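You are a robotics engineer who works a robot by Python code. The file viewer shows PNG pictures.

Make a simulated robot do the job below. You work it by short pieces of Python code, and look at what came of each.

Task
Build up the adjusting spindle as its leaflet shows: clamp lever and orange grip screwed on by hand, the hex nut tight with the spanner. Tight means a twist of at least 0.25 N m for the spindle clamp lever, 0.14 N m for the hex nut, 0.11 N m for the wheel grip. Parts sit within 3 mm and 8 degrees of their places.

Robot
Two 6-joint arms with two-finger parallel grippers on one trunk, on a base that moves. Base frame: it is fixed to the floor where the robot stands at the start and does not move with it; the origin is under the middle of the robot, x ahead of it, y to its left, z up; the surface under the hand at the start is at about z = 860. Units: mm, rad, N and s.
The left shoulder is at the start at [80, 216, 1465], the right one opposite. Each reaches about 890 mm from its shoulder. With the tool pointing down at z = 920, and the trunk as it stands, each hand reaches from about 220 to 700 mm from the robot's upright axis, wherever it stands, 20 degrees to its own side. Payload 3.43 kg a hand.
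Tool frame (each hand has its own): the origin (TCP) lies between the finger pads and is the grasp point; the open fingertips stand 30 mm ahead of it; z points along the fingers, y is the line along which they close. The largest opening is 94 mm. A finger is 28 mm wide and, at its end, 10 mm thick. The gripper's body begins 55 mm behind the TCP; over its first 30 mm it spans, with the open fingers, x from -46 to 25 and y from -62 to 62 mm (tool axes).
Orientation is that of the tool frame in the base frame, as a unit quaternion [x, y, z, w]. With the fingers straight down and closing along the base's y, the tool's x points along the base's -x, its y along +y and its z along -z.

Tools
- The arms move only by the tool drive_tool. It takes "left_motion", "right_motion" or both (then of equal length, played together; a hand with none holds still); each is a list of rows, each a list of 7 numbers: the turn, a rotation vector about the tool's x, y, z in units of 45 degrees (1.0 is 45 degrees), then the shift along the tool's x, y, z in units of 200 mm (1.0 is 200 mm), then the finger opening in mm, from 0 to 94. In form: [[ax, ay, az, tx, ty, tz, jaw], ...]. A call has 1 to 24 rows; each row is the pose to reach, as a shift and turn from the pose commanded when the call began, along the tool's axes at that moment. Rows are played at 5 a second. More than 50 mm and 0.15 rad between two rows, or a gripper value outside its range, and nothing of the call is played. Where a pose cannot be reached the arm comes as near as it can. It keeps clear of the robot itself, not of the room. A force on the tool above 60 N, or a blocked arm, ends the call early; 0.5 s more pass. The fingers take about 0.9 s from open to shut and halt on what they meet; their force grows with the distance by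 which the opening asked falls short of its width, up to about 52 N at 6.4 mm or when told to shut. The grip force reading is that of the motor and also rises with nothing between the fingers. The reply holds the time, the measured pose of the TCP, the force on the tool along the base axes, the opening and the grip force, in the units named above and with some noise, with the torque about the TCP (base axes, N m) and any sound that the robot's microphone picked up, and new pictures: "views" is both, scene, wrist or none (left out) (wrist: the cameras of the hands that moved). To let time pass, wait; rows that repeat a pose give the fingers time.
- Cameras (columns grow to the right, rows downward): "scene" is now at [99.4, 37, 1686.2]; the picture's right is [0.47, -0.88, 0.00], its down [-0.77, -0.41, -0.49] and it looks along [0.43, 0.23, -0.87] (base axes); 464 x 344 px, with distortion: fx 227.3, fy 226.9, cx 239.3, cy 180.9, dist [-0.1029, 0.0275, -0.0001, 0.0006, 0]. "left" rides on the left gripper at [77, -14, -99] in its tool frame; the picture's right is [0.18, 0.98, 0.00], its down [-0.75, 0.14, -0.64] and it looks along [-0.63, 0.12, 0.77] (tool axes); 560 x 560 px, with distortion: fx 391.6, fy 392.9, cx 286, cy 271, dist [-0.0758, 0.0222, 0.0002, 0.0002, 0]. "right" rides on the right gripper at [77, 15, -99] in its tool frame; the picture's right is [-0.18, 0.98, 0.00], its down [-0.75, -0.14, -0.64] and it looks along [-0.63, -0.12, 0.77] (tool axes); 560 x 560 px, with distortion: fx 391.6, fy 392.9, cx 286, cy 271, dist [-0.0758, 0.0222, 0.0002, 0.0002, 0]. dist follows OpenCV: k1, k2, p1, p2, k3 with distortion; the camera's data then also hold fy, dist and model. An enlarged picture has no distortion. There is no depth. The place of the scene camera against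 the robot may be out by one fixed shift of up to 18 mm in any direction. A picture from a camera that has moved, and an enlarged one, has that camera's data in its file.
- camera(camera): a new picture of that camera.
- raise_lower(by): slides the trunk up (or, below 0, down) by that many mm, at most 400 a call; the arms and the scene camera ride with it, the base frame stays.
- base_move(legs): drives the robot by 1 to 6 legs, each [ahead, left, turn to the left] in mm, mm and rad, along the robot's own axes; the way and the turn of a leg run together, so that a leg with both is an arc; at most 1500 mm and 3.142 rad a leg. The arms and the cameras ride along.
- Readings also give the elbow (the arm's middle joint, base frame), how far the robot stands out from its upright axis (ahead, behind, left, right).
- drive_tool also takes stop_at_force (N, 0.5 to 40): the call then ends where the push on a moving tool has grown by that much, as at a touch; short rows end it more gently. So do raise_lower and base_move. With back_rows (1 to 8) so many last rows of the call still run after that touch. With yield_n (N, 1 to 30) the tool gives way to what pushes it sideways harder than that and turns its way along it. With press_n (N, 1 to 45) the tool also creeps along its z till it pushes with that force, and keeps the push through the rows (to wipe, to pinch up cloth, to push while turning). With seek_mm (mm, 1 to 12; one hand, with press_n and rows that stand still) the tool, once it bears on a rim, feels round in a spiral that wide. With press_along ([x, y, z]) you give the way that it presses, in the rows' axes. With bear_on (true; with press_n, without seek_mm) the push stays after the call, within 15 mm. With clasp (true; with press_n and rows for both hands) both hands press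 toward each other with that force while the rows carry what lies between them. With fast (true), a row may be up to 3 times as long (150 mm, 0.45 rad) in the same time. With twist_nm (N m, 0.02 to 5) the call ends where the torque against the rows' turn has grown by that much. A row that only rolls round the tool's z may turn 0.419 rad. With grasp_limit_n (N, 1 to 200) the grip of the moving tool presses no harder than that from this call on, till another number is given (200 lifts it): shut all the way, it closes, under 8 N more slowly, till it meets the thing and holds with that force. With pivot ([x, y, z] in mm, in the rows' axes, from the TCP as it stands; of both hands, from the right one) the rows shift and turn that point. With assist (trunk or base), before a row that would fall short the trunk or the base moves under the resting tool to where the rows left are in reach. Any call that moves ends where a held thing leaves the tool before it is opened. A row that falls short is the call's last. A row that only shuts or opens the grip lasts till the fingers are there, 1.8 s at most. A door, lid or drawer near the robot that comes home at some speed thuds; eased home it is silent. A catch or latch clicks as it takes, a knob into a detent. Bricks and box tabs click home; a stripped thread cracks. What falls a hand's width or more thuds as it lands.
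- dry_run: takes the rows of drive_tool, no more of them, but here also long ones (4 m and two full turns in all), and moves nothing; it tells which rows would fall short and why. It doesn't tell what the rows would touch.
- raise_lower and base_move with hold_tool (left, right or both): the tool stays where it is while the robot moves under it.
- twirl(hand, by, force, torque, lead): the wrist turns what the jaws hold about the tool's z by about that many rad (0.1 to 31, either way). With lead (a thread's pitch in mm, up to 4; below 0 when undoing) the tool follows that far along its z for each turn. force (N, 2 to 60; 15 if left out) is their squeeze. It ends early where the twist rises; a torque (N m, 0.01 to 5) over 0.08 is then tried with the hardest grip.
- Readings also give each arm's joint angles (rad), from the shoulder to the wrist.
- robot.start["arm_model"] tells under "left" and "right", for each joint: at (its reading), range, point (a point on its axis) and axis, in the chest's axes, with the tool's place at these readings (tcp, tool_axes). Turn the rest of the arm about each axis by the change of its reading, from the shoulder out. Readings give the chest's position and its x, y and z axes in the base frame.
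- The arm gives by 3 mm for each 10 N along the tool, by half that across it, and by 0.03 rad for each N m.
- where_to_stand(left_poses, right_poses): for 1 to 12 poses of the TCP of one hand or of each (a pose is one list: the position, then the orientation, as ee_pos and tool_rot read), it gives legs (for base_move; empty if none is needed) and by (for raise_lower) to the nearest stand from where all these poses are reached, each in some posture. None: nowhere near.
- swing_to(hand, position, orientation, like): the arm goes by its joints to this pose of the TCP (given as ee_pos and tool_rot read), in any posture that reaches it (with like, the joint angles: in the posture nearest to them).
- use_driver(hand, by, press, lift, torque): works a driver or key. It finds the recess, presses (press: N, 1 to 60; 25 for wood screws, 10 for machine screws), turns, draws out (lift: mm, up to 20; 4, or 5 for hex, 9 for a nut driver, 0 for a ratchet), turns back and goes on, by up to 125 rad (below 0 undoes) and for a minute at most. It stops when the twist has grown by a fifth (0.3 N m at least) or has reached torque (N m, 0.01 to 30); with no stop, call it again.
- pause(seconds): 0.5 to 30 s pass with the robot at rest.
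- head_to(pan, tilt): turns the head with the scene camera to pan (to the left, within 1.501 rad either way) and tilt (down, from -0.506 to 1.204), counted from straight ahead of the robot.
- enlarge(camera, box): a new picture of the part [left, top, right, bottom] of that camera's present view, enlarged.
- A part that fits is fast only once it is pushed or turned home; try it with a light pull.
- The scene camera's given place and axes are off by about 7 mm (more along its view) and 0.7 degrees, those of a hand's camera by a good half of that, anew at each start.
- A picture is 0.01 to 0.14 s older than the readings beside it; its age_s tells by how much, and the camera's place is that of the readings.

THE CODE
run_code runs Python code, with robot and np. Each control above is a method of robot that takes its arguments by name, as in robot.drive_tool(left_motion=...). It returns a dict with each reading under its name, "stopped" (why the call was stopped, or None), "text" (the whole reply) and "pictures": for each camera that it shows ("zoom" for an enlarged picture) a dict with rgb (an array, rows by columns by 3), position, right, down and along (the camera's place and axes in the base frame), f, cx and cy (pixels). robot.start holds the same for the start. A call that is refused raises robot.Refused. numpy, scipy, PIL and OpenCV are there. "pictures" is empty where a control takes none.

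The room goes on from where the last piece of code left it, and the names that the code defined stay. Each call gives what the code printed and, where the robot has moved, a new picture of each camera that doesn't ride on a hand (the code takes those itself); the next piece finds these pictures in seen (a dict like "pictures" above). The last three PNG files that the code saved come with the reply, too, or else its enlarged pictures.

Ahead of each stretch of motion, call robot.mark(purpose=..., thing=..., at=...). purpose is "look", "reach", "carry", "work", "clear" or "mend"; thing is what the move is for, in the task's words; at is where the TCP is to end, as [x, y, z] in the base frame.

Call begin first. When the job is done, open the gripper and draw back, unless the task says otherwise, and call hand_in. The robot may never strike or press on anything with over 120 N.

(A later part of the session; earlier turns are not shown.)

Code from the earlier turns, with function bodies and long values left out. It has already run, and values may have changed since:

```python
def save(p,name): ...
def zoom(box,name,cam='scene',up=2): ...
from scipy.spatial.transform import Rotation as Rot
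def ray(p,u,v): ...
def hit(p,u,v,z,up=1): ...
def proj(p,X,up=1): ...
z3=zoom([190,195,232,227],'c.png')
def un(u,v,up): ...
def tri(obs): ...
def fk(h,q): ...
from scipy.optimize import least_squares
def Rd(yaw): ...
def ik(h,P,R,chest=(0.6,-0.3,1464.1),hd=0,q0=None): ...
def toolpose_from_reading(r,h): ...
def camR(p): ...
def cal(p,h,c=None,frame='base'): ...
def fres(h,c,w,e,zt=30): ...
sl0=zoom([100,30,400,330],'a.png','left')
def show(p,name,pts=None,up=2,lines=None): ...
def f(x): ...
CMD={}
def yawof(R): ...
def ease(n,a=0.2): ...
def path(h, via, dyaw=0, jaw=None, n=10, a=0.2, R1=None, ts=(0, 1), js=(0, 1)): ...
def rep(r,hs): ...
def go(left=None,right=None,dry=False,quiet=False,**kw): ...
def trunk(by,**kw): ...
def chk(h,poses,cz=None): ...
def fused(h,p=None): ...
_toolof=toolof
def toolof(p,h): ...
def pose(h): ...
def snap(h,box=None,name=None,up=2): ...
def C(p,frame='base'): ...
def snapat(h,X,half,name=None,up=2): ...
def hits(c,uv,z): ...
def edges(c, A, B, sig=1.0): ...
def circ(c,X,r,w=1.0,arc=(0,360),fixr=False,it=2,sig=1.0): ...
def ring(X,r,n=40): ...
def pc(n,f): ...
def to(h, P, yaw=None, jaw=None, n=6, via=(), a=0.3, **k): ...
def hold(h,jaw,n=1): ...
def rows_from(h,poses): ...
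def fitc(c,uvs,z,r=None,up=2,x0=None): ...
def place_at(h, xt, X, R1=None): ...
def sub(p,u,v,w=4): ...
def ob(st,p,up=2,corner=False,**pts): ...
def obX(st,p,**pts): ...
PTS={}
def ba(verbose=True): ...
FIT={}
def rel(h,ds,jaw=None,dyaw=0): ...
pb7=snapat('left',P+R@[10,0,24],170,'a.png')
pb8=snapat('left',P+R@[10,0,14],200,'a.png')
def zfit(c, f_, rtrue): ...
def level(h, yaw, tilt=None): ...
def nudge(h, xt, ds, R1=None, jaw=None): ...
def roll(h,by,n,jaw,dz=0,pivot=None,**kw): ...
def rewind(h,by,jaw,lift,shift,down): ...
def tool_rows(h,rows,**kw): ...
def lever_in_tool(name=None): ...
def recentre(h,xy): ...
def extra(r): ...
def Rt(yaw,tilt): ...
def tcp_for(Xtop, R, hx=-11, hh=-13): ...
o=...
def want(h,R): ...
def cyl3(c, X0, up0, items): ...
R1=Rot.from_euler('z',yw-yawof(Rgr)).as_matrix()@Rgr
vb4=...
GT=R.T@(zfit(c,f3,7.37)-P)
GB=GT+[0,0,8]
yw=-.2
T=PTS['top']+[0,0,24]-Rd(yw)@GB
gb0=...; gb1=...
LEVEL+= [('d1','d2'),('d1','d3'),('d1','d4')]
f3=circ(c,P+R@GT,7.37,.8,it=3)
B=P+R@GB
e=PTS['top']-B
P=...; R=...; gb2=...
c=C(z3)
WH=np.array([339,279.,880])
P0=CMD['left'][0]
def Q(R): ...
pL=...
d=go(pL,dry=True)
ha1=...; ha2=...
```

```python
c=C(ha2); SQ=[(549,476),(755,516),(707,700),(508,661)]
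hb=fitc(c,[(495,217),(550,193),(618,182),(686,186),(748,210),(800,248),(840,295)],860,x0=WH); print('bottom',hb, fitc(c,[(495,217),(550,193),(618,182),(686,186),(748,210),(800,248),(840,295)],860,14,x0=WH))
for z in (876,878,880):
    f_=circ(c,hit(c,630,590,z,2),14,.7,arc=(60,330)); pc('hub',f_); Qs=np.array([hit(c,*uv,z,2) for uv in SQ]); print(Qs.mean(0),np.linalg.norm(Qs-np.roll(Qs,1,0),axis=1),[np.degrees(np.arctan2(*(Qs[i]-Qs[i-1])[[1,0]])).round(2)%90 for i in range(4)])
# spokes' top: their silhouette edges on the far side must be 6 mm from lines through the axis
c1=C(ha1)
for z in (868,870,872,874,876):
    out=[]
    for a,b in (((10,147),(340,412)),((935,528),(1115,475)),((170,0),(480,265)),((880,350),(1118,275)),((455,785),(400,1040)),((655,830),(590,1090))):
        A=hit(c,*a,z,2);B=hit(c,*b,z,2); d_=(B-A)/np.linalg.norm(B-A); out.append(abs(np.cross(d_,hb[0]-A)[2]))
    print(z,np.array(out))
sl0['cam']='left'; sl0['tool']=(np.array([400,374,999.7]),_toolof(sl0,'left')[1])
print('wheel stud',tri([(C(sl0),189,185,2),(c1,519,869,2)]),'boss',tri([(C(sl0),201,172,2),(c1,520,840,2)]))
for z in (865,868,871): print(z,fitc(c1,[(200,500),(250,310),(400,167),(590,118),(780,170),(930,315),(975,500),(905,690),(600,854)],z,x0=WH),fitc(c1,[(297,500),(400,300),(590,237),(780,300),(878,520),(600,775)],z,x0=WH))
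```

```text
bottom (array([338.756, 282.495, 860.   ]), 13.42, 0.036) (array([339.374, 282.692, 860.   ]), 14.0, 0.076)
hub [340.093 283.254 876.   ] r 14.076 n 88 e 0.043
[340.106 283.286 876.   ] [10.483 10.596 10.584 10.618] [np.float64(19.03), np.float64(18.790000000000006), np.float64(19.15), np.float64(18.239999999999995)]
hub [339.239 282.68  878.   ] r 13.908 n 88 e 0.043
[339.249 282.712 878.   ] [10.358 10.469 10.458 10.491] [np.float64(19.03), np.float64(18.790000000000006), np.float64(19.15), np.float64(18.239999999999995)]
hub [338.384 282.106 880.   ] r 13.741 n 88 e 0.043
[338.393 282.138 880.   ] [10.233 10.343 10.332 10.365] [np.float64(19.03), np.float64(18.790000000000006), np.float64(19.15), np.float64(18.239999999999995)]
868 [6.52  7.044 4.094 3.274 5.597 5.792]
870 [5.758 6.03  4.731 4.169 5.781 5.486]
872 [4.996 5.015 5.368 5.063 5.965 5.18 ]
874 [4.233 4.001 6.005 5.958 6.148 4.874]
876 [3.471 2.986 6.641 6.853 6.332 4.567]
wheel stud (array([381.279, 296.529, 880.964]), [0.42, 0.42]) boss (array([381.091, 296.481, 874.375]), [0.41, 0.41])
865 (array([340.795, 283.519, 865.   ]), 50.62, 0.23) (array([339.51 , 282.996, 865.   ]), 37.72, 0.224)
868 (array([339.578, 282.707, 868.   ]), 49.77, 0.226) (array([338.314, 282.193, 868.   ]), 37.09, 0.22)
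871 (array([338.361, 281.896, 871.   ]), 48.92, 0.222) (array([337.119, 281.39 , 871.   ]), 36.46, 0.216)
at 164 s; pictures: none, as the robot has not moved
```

```python
def square(p,X,yaw,s0=10.45):
    c=C(p); d=Rot.from_euler('z',yaw).as_matrix(); P0=[X+d@np.array([a,b,0])*s0/2 for a,b in ((1,1),(-1,1),(-1,-1),(1,-1))]; Ls=[]
    for i in range(4):
        A,B=P0[i],P0[(i+1)%4]; nn=(A+B)/2-X; nn/=np.linalg.norm(nn); M=A+np.linspace(.15,.85,25)[:,None]*(B-A)
        uv,st=edges(c,proj(c,M-nn*.7),proj(c,M+nn*.7)); Ls.append(hits(c,uv[st>0],X[2])[:,:2])
    def f(x): return np.concatenate([(L-x[:2])@[np.cos(x[2]+(i+1)*np.pi/2),np.sin(x[2]+(i+1)*np.pi/2)]-x[3]/2 for i,L in enumerate(Ls)])
    s=least_squares(f,[X[0],X[1],yaw,s0],loss='cauchy',f_scale=.05); return np.r_[s.x[:2],X[2]],s.x[2],s.x[3],s.fun.std()
HC=np.array([339.24,282.7,878]); yh=np.radians(18.8); G=np.r_[HC[:2],903.0]
r=go(left=to('left',G,jaw=37,n=7,via=[G+[0,0,15]],R1=level('left',yh)),stop_at_force=4)
ha3=snapat('left',HC,75,'a.png'); c=C(ha3); P,R=ha3['tool']; f_=circ(c,HC,13.9,2,arc=(60,330),it=4); pc('hub',f_); X=zfit(c,f_,13.908); print(R.T@(X-P),R[:2,2]); print(square(ha3,X,yh))
```

```text
t 166.0 stopped: None {}
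  left [339.3, 282.7, 901.8] yaw 0.332 z [ 0.001 -0.004] F [-0.3, -0.2, 0.3] M [-0.02, 0.0, 0.02] w 37.3 g 0.0 q [0.253, -0.236, 0.0, 1.801, 0.003, -1.566, 0.077]
hub [339.701 281.905 878.   ] r 13.854 n 87 e 0.042
[-0.039 -0.004 25.309] [-0.    -0.004]
(array([339.998, 282.081, 877.513]), np.float64(0.3265022326220659), np.float64(10.46489954244569), np.float64(0.01176758534414112))
at 166 s; pictures: scene, a.png
```

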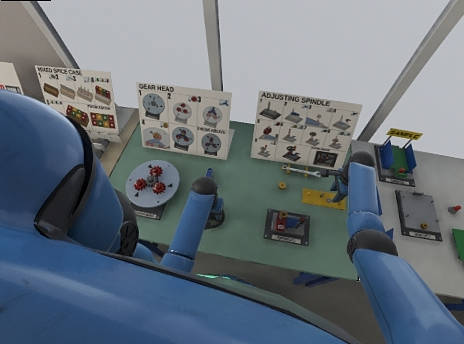

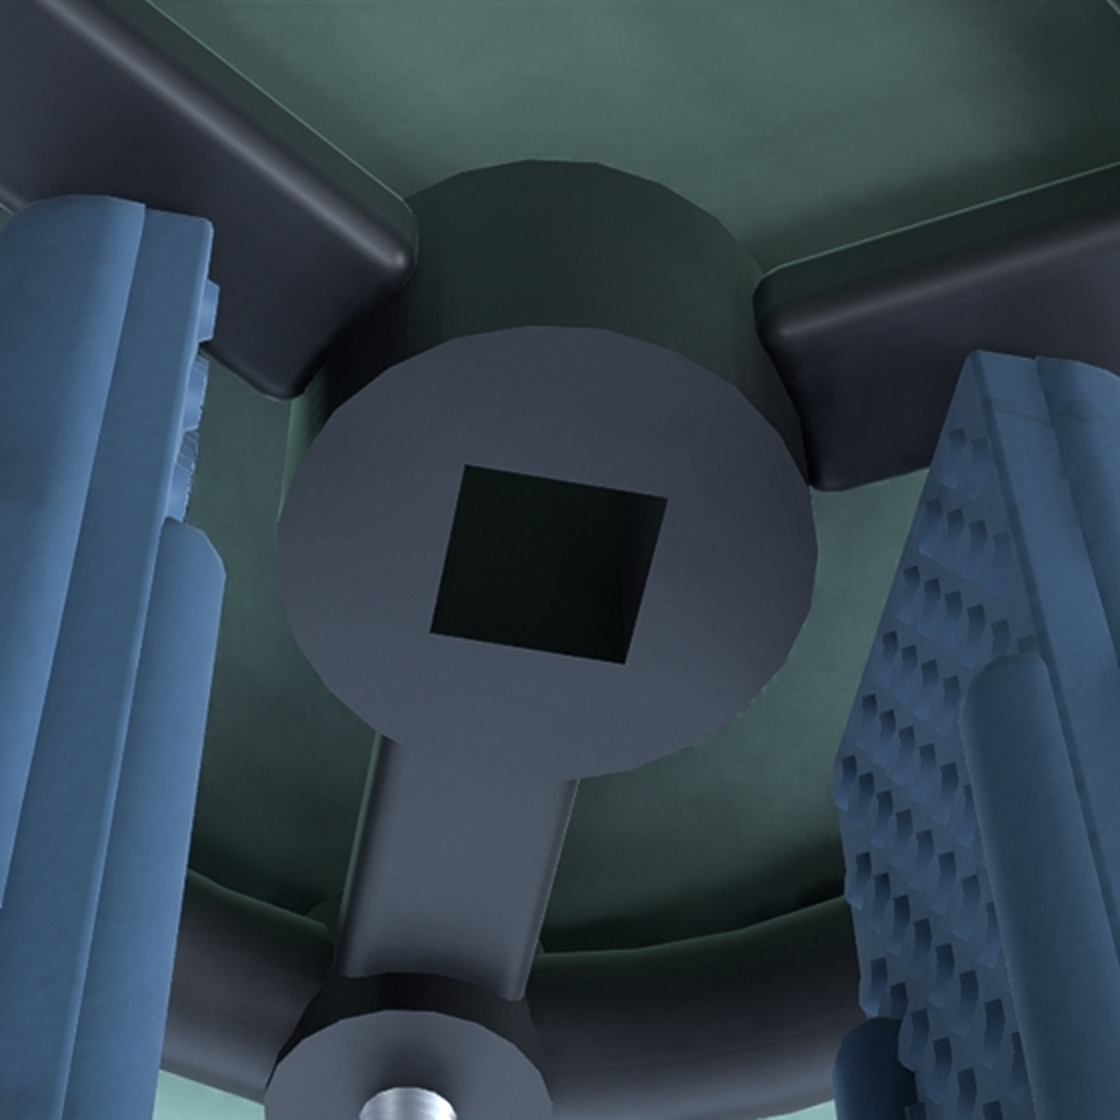

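```python
for p,st,ed in ((pb8,'l8',[((775,743),(888,773)),((762,748),(707,838))]),(gb1,'l19',[((482,337),(598,297)),((609,305),(643,408))]),(pb7,'l7',[((752,552),(853,583)),((741,556),(691,650))])):
    c=C(dict(p,tool=FIT[st])); print([np.degrees(np.arctan2(*(hit(c,*a,973,2)-hit(c,*b,973,2))[[1,0]])).round(1)%90 for a,b in ed])
r=go(left=[(CMD['left'][0]-[0,0,.6],CMD['left'][1],j) for j in (33,0)],grasp_limit_n=35)
ha4=snapat('left',HC,75); P,R=ha4['tool']; Xq,aq,sq,eq=square(ha4,X,yh); Xq,aq,sq,eq=square(ha4,Xq,aq); o=C(ha4)['position']; Xq=o+(Xq-o)*10.465/sq; WT=R.T@(Xq-P); dq=aq-yawof(R); print(WT,dq,sq,eq,R[:2,2]); WU=R.T@[0,0,1.]; WB=WT-18*WU
yw=np.radians(17.1-90)-dq; R1=Rot.from_euler('z',yw-yawof(R)).as_matrix()@R; T=PTS['top']+[0,0,7]-R1@WB; P0=CMD['left'][0]
robot.mark(purpose='carry',thing='handwheel',at=[float(T[0]),float(T[1]),1001])
pL=path('left',[P0+[2,-1,45],[385,225,1015],[425,120,1040],T],dyaw=yw-yawof(CMD['left'][1]),n=18,a=0.25,ts=(.1,.97),R1=R1); chk('left',pL); d=go(pL,dry=True)
if 'every row' in d['text'] and r['left_width']>24 and eq<.1:
    r=go(pL); hb0=snap('left',[60,0,500,440],'a.png'); P,R=hb0['tool']; hb1=snapat('left',P+R@WT,75,'b.png')
```

```text
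[np.float64(16.69999999999999), np.float64(18.099999999999994)]
[np.float64(19.099999999999994), np.float64(17.0)]
[np.float64(17.099999999999994), np.float64(15.599999999999994)]
t 167.2 stopped: None {}
  left [340.8, 282.1, 901.1] yaw 0.332 z [ 0.001 -0.004] F [0.2, -0.7, 1.1] M [0.02, -0.02, 0.04] w 27.2 g 30.2 q [0.253, -0.236, 0.0, 1.798, 0.003, -1.562, 0.079]
Traceback (most recent call last):
  File "code67", line 4, in <module>
    ha4=snapat('left',HC,75); P,R=ha4['tool']; Xq,aq,sq,eq=square(ha4,X,yh); Xq,aq,sq,eq=square(ha4,Xq,aq); o=C(ha4)['position']; Xq=o+(Xq-o)*10.465/sq; WT=R.T@(Xq-P); dq=aq-yawof(R); print(WT,dq,sq,eq,R[:2,2]); WU=R.T@[0,0,1.]; WB=WT-18*WU
                                                           ~~~~~~^^^^^^^^^^
  File "code66", line 5, in square
    uv,st=edges(c,proj(c,M-nn*.7),proj(c,M+nn*.7)); Ls.append(hits(c,uv[st>0],X[2])[:,:2])
                                                              ~~~~~~~~~~~~~~~~~~~~~^^^^^^
IndexError: too many indices for array: array is 1-dimensional, but 2 were indexed
at 167 s; pictures: scene, 383_zoom.png
```

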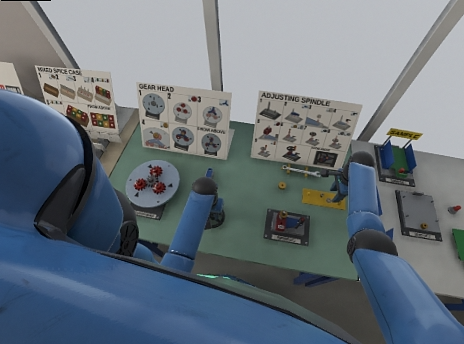

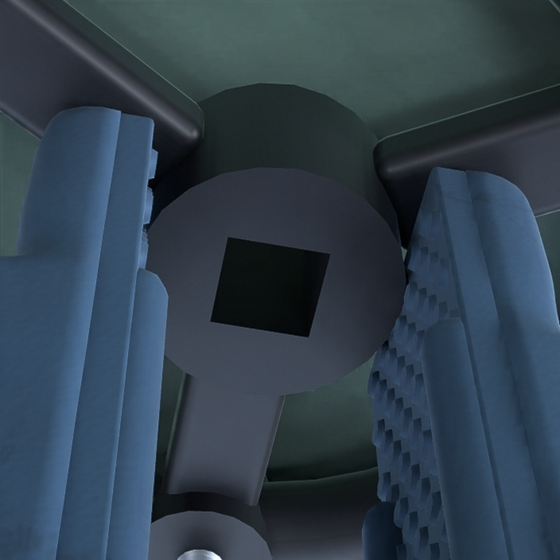

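```python
c=C(ha4); X=np.mean([hit(c,*uv,877.5) for uv in ((228,237),(329,254),(308,337),(211,322))],0)
P,R=ha4['tool']; Xq,aq,sq,eq=square(ha4,X,yh); o=c['position']; Xq=o+(Xq-o)*10.465/sq; WT=R.T@(Xq-P); dq=aq-yawof(R); print(WT,dq,sq,eq,R[:2,2]); WU=R.T@[0,0,1.]; WB=WT-18*WU
yw=np.radians(17.1-90)-dq; R1=Rot.from_euler('z',yw-yawof(R)).as_matrix()@R; T=PTS['top']+[0,0,7]-R1@WB; P0=CMD['left'][0]
robot.mark(purpose='carry',thing='handwheel',at=[float(T[0]),float(T[1]),1001])
pL=path('left',[P0+[2,-1,45],[385,225,1015],[425,120,1040],T],dyaw=yw-yawof(CMD['left'][1]),n=18,a=0.25,ts=(.1,.97),R1=R1); chk('left',pL); d=go(pL,dry=True)
if 'every row' in d['text'] and eq<.1:
    r=go(pL); hb0=snap('left',[60,0,500,440],'a.png'); P,R=hb0['tool']; hb1=snapat('left',P+R@WT,75,'b.png')
```

```text
[ 0.241 -0.122 23.887] -0.004232950566334381 10.52019199951317 0.009667456086509344 [ 0.    -0.003]
left max err 0.0 min margin 0.011 q end [-0.463  0.178  0.     1.772  0.002 -1.953 -0.804]
every row is in reach
t 171.4 stopped: None {}
  left [445.8, 32.2, 1036.8] yaw -1.270 z [-0.001 -0.002] F [0.6, 0.2, -1.3] M [-0.02, 0.02, 0.02] w 27.2 g 30.0 q [-0.464, 0.176, 0.0, 1.777, 0.003, -1.951, -0.803]
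at 171 s; pictures: scene, a.png, b.png
```

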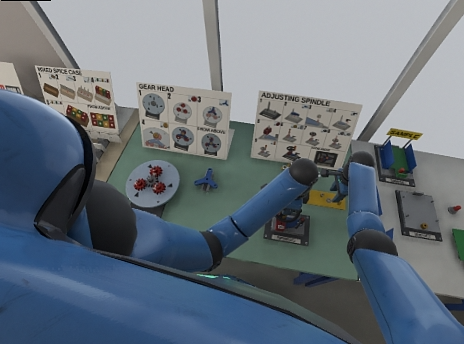

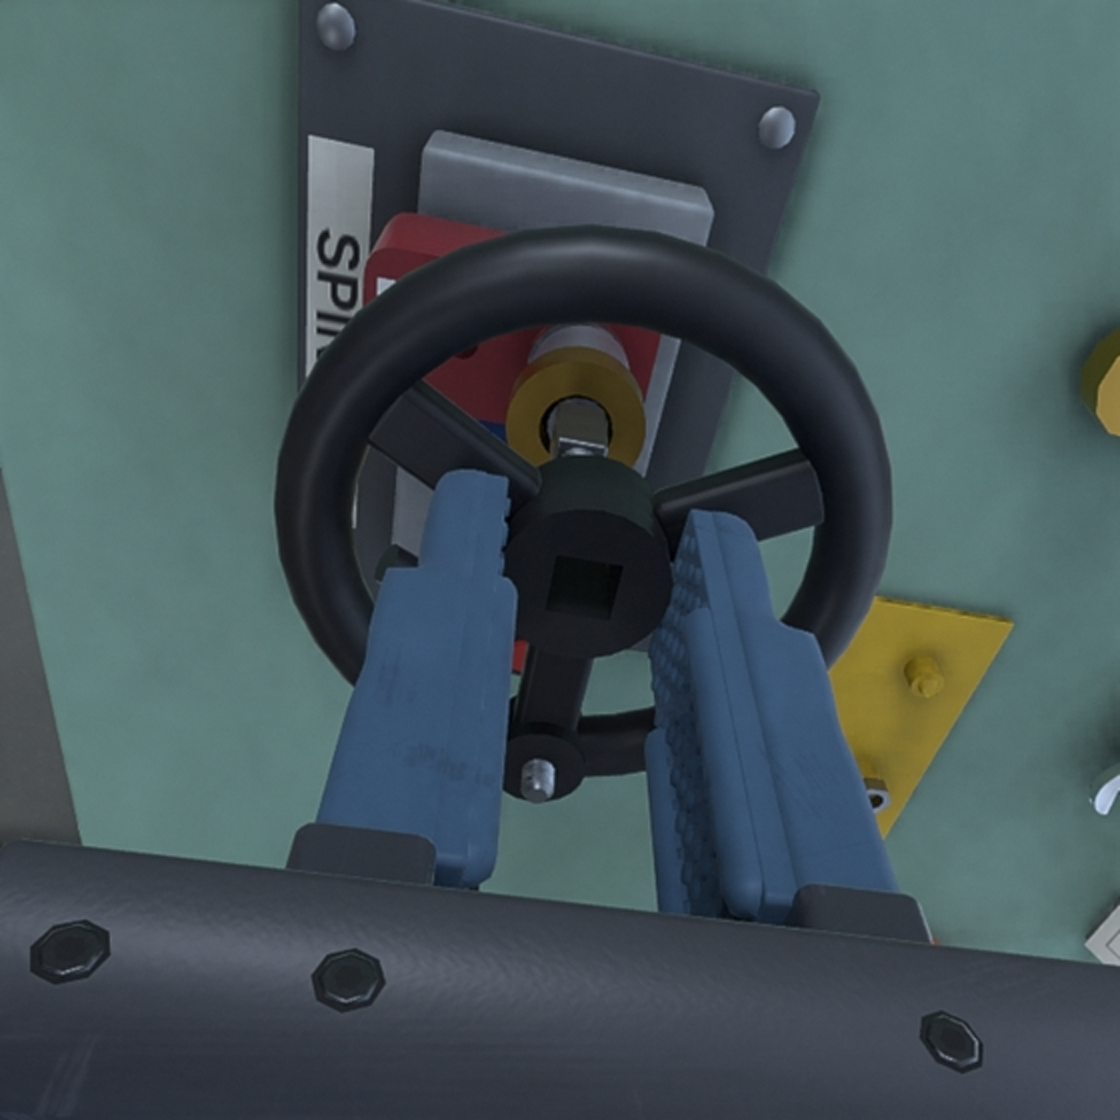

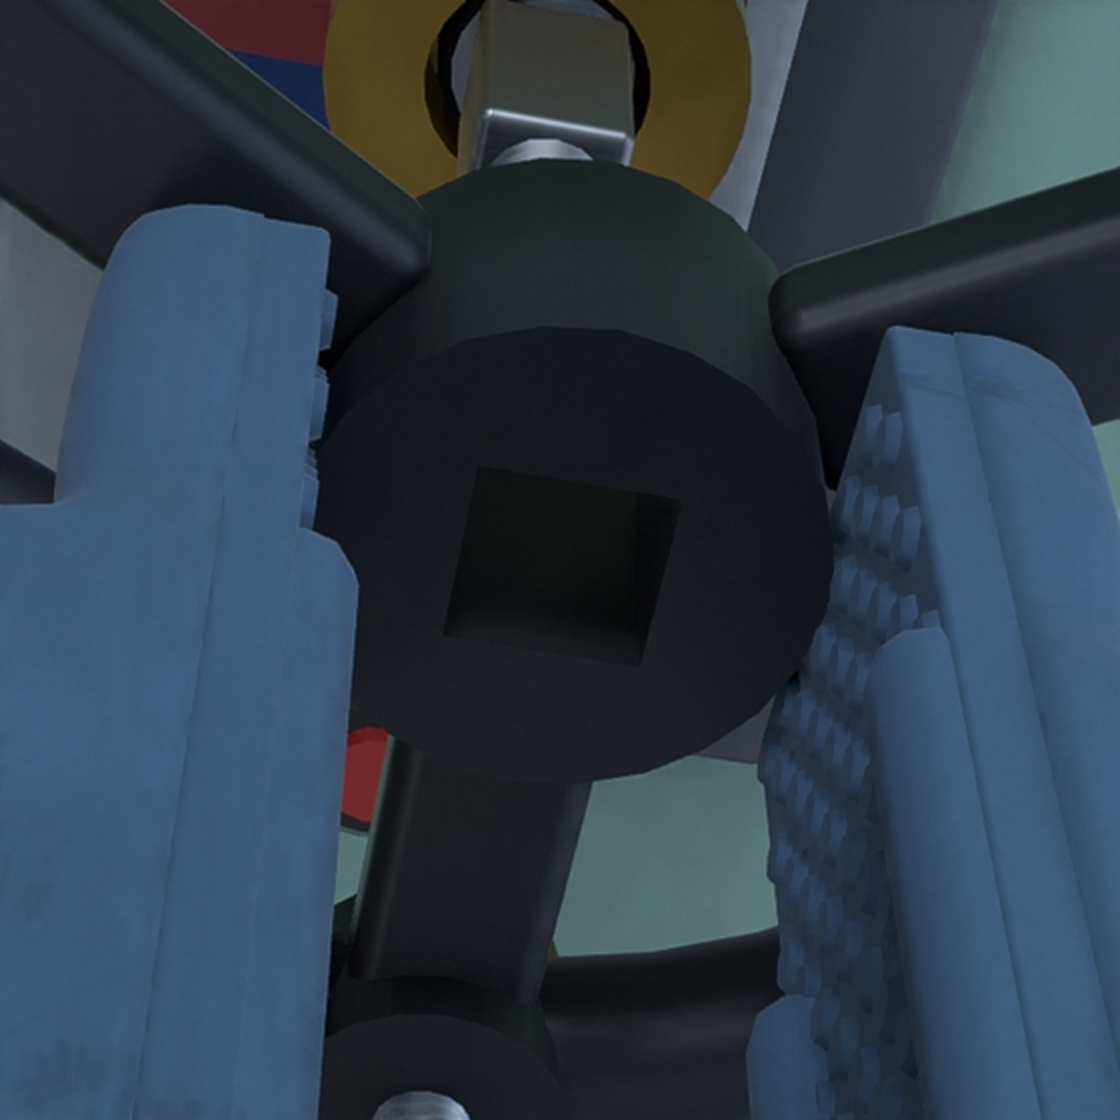

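```python
ob('l21',hb0,corner=True,l1=(309,134),l2=(374,149),d2=(378,278)); ob('l21',hb0,bnl=(336,27),bfl=(777,128),peg=(929,684)); ob('l19',gb0,bfl=(812,457)); ob('l20',gb2,bfl=(928,617))
ba(['top'])
P,R=FIT['l21']; hb1['tool']=(P,R); c=C(hb1); Xq,aq,sq,eq=square(hb1,P+R@WT,yawof(R)); o=c['position']; Xq=o+(Xq-o)*10.465/sq; print(R.T@(Xq-P),np.degrees(aq)+90,sq,eq)
print('square edge',[hit(c,*uv,973,2) for uv in ((489,110),(632,134))])
B=P+R@WB; e=PTS['top']-B; print('bottom',B,'err',e,R@WU); pc('bot',circ(c,B,13.42,.6,arc=(70,150),fixr=True))
if np.linalg.norm(e[:2])<3:
    r=go(left=nudge('left',WB,[(e[0],e[1],z) for z in [-1,-4,-8,-14,-18,-20,-22,-24,-27,-30,-33,-35,-37,-39,-41]]),stop_at_force=5)
    hb2=snap('left',[100,20,460,380],'a.png'); P,R=hb2['tool']; print(P+R@WB)
```

```text
cost 228.64235836698208 232
[ 4.665 -2.983 -0.754 -5.592 -1.061 -2.354 -7.574 -4.28   5.579  3.436 -1.664  2.462 13.708  0.685] 
 [0.238 0.138 0.29  0.685 1.014 0.651 0.262 0.204 0.285 1.14  1.464 0.825 0.045 0.107]
[]
top [444.24   33.255 988.006] [0.189 0.147 0.251]
[ 0.586 -0.211 23.41 ] 16.954706969810402 10.505511045598006 0.06363932974546925
square edge [array([438.907,  36.195, 973.   ]), array([447.279,  38.875, 973.   ])]
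bottom [445.464  32.418 994.872] err [-1.224  0.837 -6.867] [-0.002  0.002  1.   ]
bot [445.275  32.971 994.872] r 13.42 n 85 e 0.056
t 175.0 stopped: stopped in row 15 (left hand): the force on the tool changed by as much as was asked; the commanded pose now lies on the row's line, as far along as the tool got {}
  left [443.6, 33.3, 999.9] yaw -1.270 z [-0.001 -0.002] F [0.1, -0.3, -0.4] M [0.03, 0.02, -0.01] w 27.2 g 30.3 q [-0.464, 0.152, 0.0, 1.691, 0.003, -1.843, -0.805]
[443.927  33.475 958.2  ]
at 175 s; pictures: scene, a.png
```

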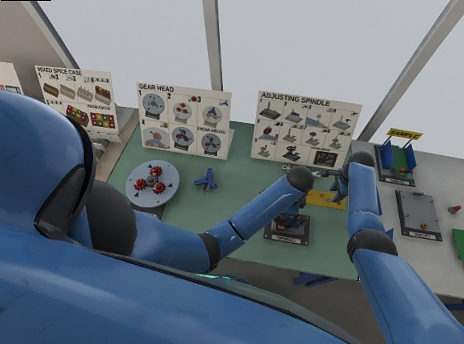

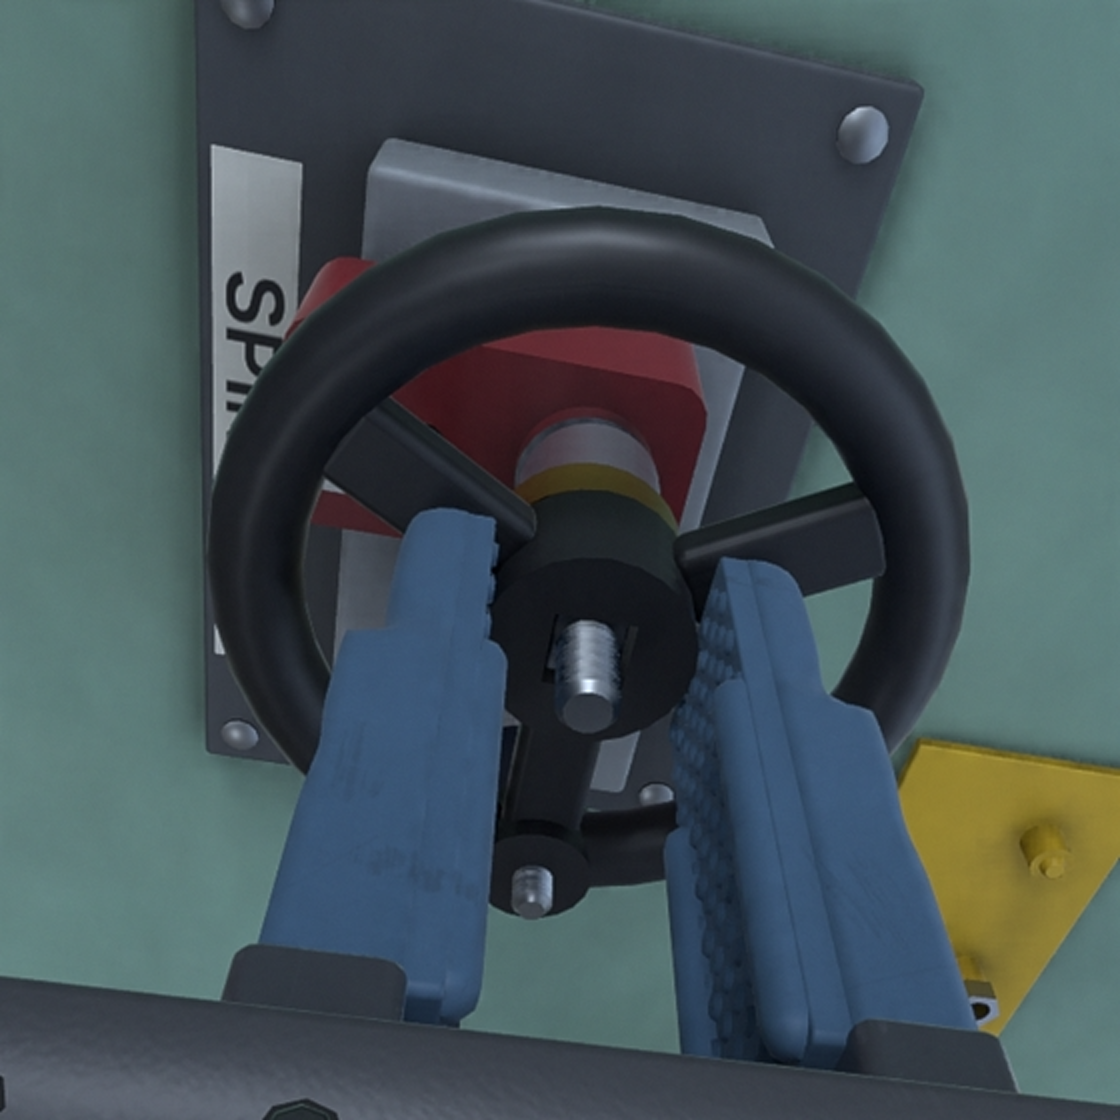

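```python
ob('l22',hb2,corner=True,l1=(211,144),l2=(303,163)); ob('l22',hb2,bfl=(863,134),bnr=(240,735),k1=(918,742),peg=(1054,868),top=(589,708))
robot.mark(purpose='clear',thing='handwheel',at=[590,230,1075])
r=go(left=hold('left',38,1),quiet=True); P0=CMD['left'][0]
pL=path('left',[P0+[0,0,28],[480,75,1045],[590,230,1075]],n=11,a=.25,jaw=32,js=(.3,1)); chk('left',pL); r=go(pL)
zf=snapat('scene',[455,0,930],32,'c.png'); zspn=snapat('scene',[700,45,875],28,'b.png')
robot.mark(purpose='reach',thing='washer',at=[631,-116,894])
r=trunk(-33)
W=PTS['wash']; wa2=snapat('right',W+[2,14,0],110,'a.png'); c=C(wa2); fi=circ(c,W,4.4,1.5,it=4); fo=circ(c,fi['X'],12,1.2,it=3,arc=(40,200)); pc('in',fi);pc('out',fo); print(W,wa2['tool'][0])
c=C(dict(vb4,tool=FIT['l17'])); print(proj(c,[W+[-12*np.cos(.5),12*np.sin(.5),-dz] for dz in (0,2,3,4)],2))
```

```text
left max err 0.0 min margin 0.033 q end [ 0.028  0.481  0.     1.444  0.002 -1.927 -1.297]
t 178.7 stopped: None {}
  left [590.9, 231.7, 1072.0] yaw -1.270 z [ 0.004 -0.005] F [-0.4, 0.5, -0.5] M [-0.01, -0.04, 0.01] w 33.8 g 0.1 q [0.033, 0.476, 0.0, 1.449, 0.007, -1.922, -1.299]
t 179.7 stopped: None {}
  left [589.4, 230.2, 1040.6] yaw -1.270 z [ 0.004 -0.005] F [1.0, -0.4, 0.0] M [0.01, 0.0, -0.01] w 33.8 g 0.0 q [0.031, 0.475, 0.0, 1.452, 0.007, -1.925, -1.299]
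  right [628.7, -119.7, 918.6] yaw -1.117 z [-0.007  0.004] F [0.0, 0.4, -0.2] M [0.0, 0.03, -0.01] w 39.7 g 0.1 q [-0.173, 0.649, 0.0, 0.768, 0.002, -1.422, 1.29]
[0.8, -0.9, 1474.4] [-806.0, 34.0]
in [ 631.793 -117.082  865.796] r 4.356 n 90 e 0.036
out [ 631.805 -117.11   865.796] r 11.13 n 89 e 0.029
[ 631.675 -116.265  865.796] [ 628.201 -119.673  918.648]
[[235.25  715.262]
 [236.565 708.356]
 [237.221 704.912]
 [237.875 701.474]]
at 180 s; pictures: scene, c.png, b.png, a.png
```

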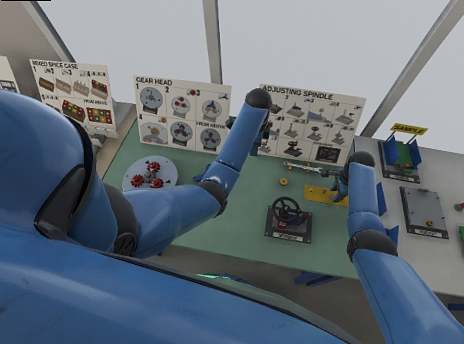

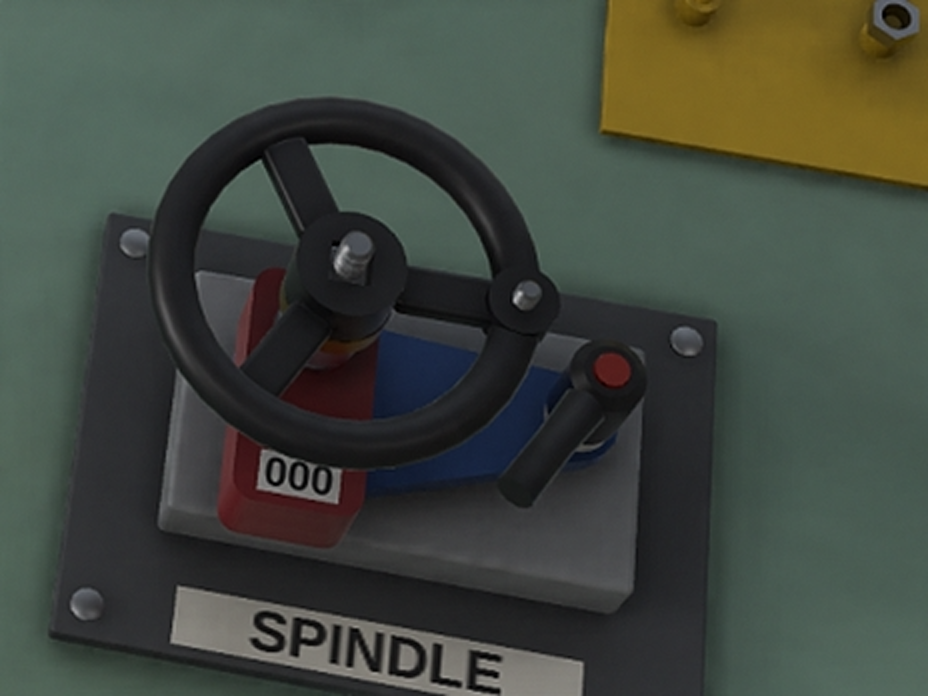

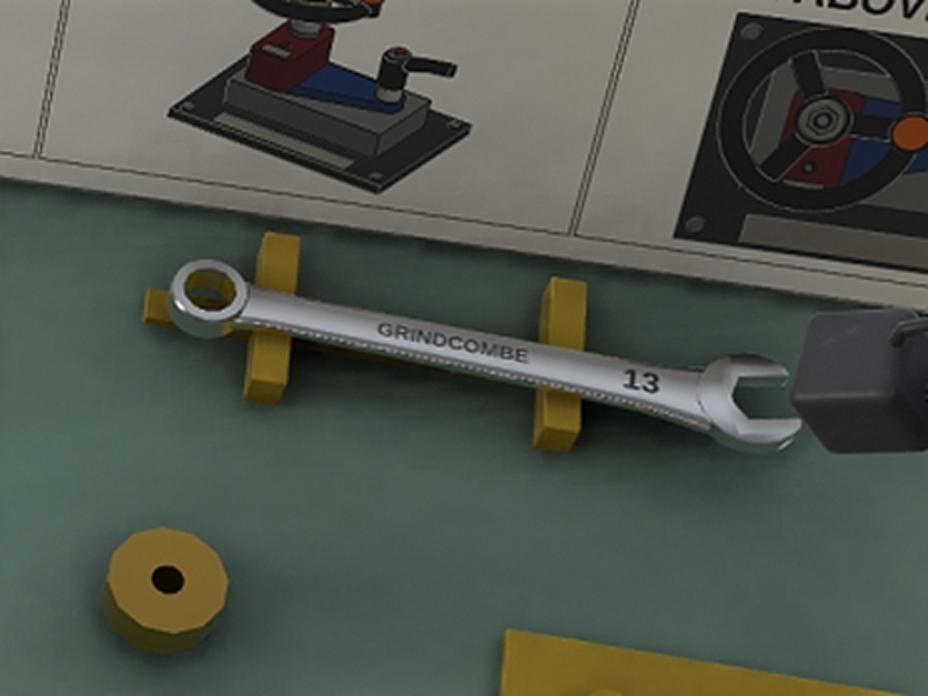

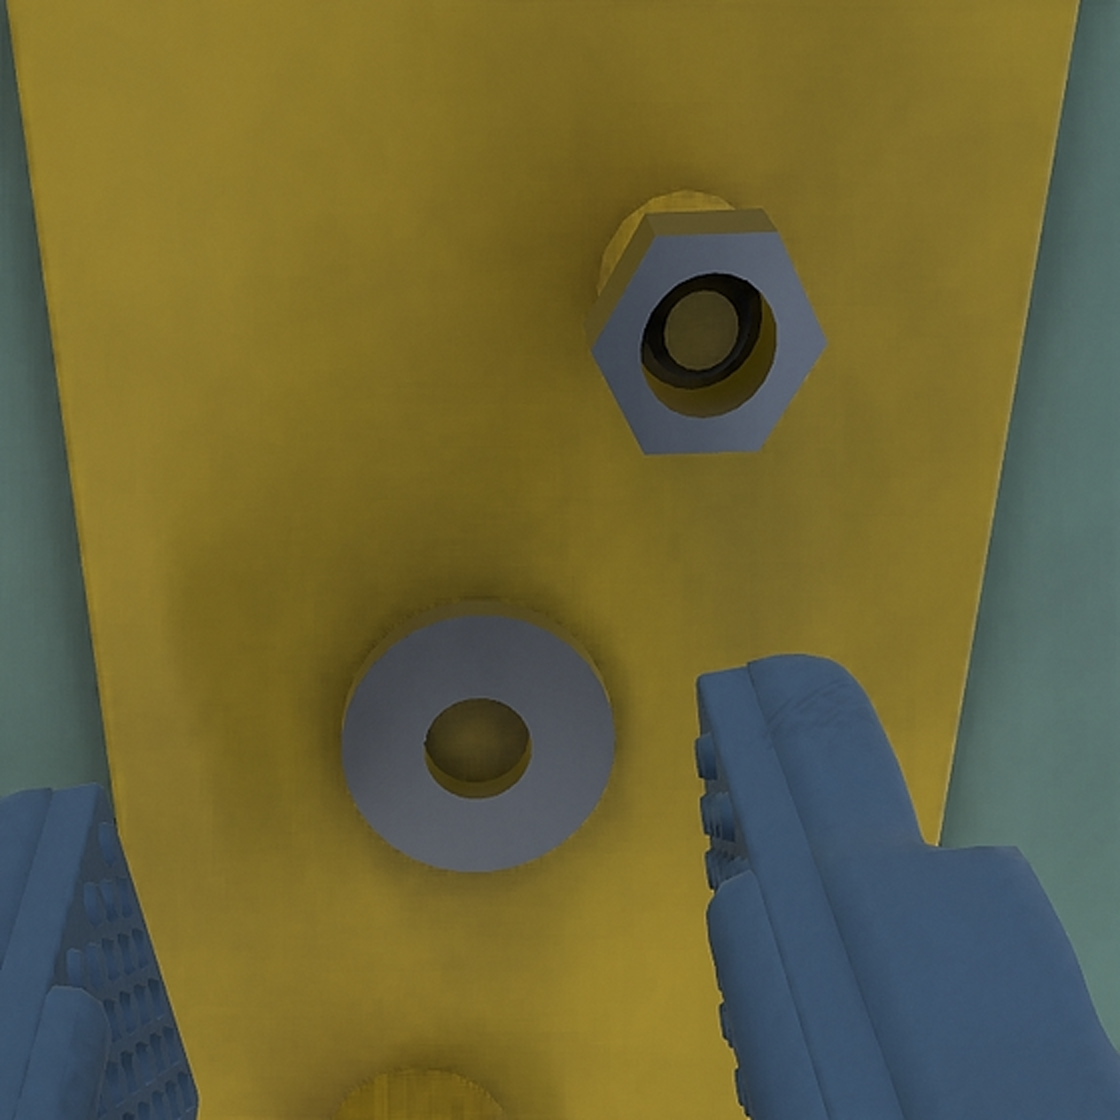

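```python
for dz in (2,3,4): pc(dz,circ(c,fi['X']-[0,0,dz],fi['r'],.4,arc=(240,340),fixr=True))
ob('r7',wa2,nut=(709,346)); obX('r7',wa2,wash=fi['X'])
G=np.r_[fi['X'][:2],893.2]
pR=to('right',G+[0,0,3],jaw=33,n=5,via=[G+[0,0,12]],R1=level('right',-1.11)); P1,R1,_=pR[-1]; pR+=[(P1-[0,0,k],R1,33) for k in (1,2,3)]
chk('right',pR); r=go(right=pR,stop_at_force=3)
def washer_in_tool(X,name=None):
    p=snapat('right',X,60,name); c=C(p); P,R=p['tool']; f_=circ(c,X,11.13,1.8,it=4); g=circ(c,f_['X'],4.36,.5); x=R.T@(zfit(c,f_,11.13)-P); print('washer in tool',x,R.T@(zfit(c,g,4.356)-P),R.T@(f_['X']-P),f_['n'],g['n'],R[:2,2]); return x,p
x,wa3=washer_in_tool(fi['X'],'a.png')
```

```text
2 [ 631.358 -117.066  863.796] r 4.356 n 3 e 0.037
3 [ 631.369 -116.983  862.796] r 4.356 n 8 e 0.112
4 [ 630.47  -118.561  861.796] r 4.356 n 3 e 0.059
right max err 0.0 min margin 0.446 q end [-0.184  0.755  0.     0.481 -0.003 -1.233  1.278]
t 182.3 stopped: stopped in row 8 (right hand): the force on the tool changed by as much as was asked; the commanded pose now lies on the row's line, as far along as the tool got {}
  right [630.5, -116.4, 893.9] yaw -1.107 z [0.001 0.002] F [0.2, 0.9, 0.1] M [-0.04, -0.02, 0.01] w 33.7 g 0.0 q [-0.176, 0.719, 0.0, 0.557, 0.002, -1.278, 1.285]
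washer in tool [-0.698  0.637 28.93 ] [-0.419  0.679 28.447] [-0.039  0.728 27.775] 87 90 [-0.     0.002]
at 182 s; pictures: scene, a.png
```

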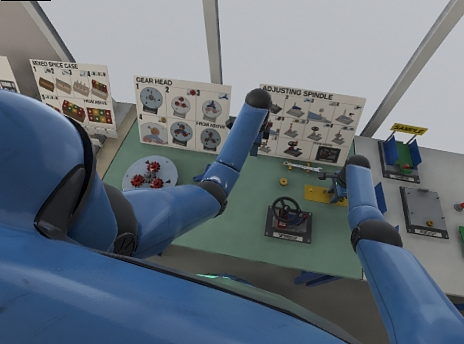

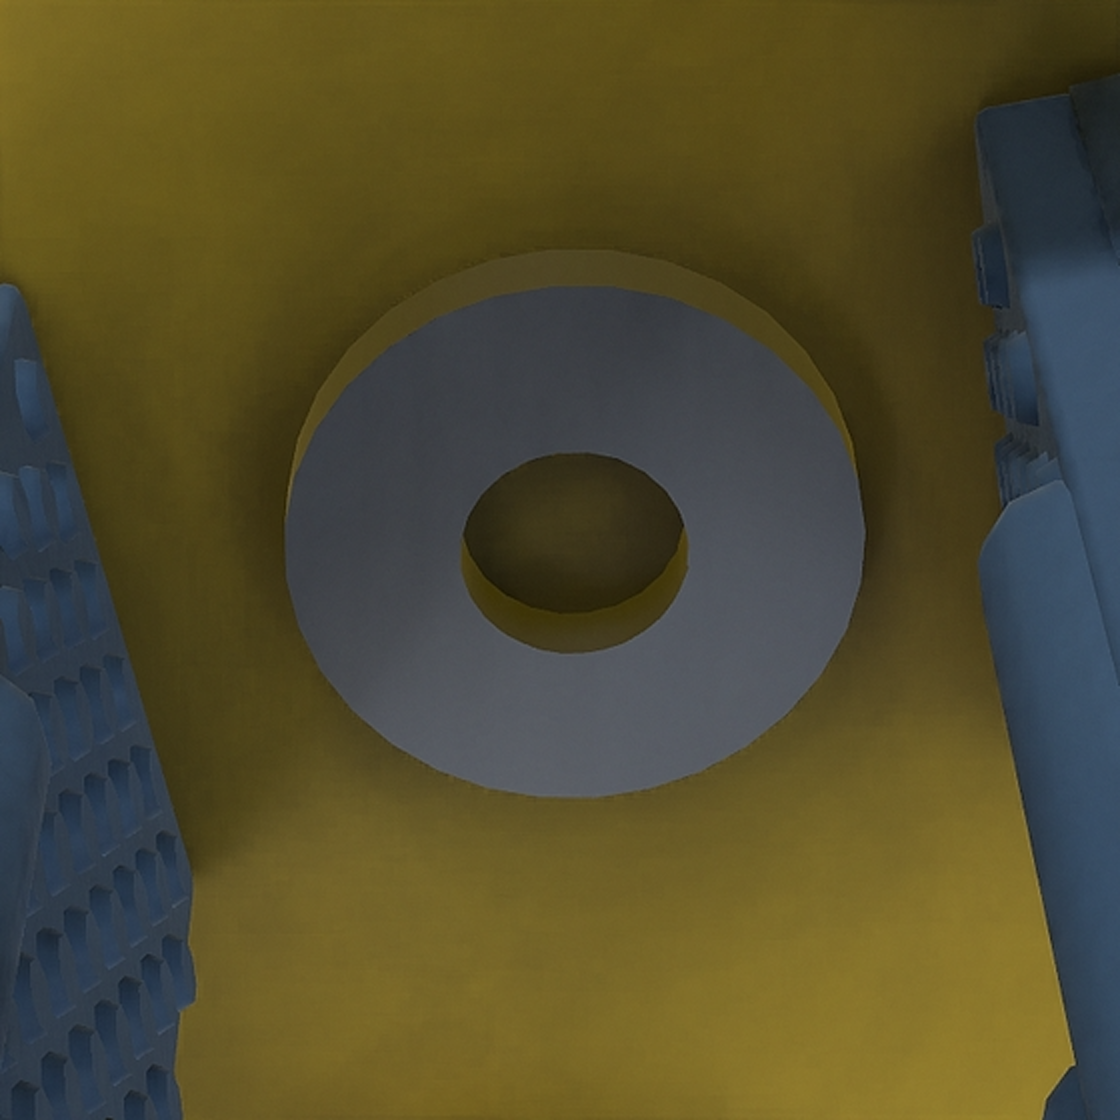

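```python
r=go(right=hold('right',0,1),grasp_limit_n=16)
def washer_in_tool(xt,name=None,tool=None):
    P,R=pose('right'); p=snapat('right',P+R@xt,60,name)
    if tool: p['tool']=tool
    c=C(p); P,R=p['tool']; g=circ(c,P+R@xt,4.3,1.2,it=4); x=R.T@(zfit(c,g,4.31)-P); print('washer in tool',x,R.T@(g['X']-P),g['n'],g['e']); return x
AT=washer_in_tool(np.array([.3,0,27.3]),'c.png')
yw=-.4; T=np.r_[(PTS['top']-Rd(yw)@AT)[:2],1025.5]; P0=CMD['right'][0]
robot.mark(purpose='carry',thing='washer',at=[float(T[0]),float(T[1]),1006])
pR=path('right',[P0+[-1,1,35],[570,-60,1010],[500,-5,1028],T],dyaw=yw-yawof(CMD['right'][1]),n=14,a=0.25,ts=(.15,.95),R1=Rd(yw)); chk('right',pR); d=go(right=pR,dry=True)
if 'every row' in d['text'] and r['right_width']>18:
    r=go(right=pR); wb0=snap('right',[90,0,490,400],'a.png'); x=washer_in_tool(AT,'b.png')
```

```text
t 183.9 stopped: None {'left_mean force': [-0.02, 0.07, -0.27], 'right_mean force': [-0.27, 0.36, 1.04]}
  right [630.7, -116.4, 893.9] yaw -1.107 z [0.003 0.001] F [-0.5, 0.4, 1.5] M [0.02, -0.04, 0.01] w 20.9 g 14.5 q [-0.178, 0.721, 0.0, 0.557, 0.0, -1.278, 1.286]
washer in tool [ 0.316  0.016 27.02 ] [ 0.157 -0.008 27.3  ] 87 0.024
right max err 0.0 min margin 0.022 q end [-0.601  0.28   0.     1.705  0.    -1.985  1.001]
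every row is in reach
t 187.1 stopped: None {}
  right [444.8, 34.5, 1024.9] yaw -0.403 z [ 0.004 -0.001] F [0.3, -1.0, -0.6] M [-0.01, 0.02, 0.0] w 20.8 g 15.2 q [-0.602, 0.283, 0.0, 1.702, -0.005, -1.983, 1.004]
washer in tool [ 0.402  0.024 26.825] [ 0.29   0.007 27.02 ] 88 0.029
at 187 s; pictures: scene, c.png, a.png, b.png
```

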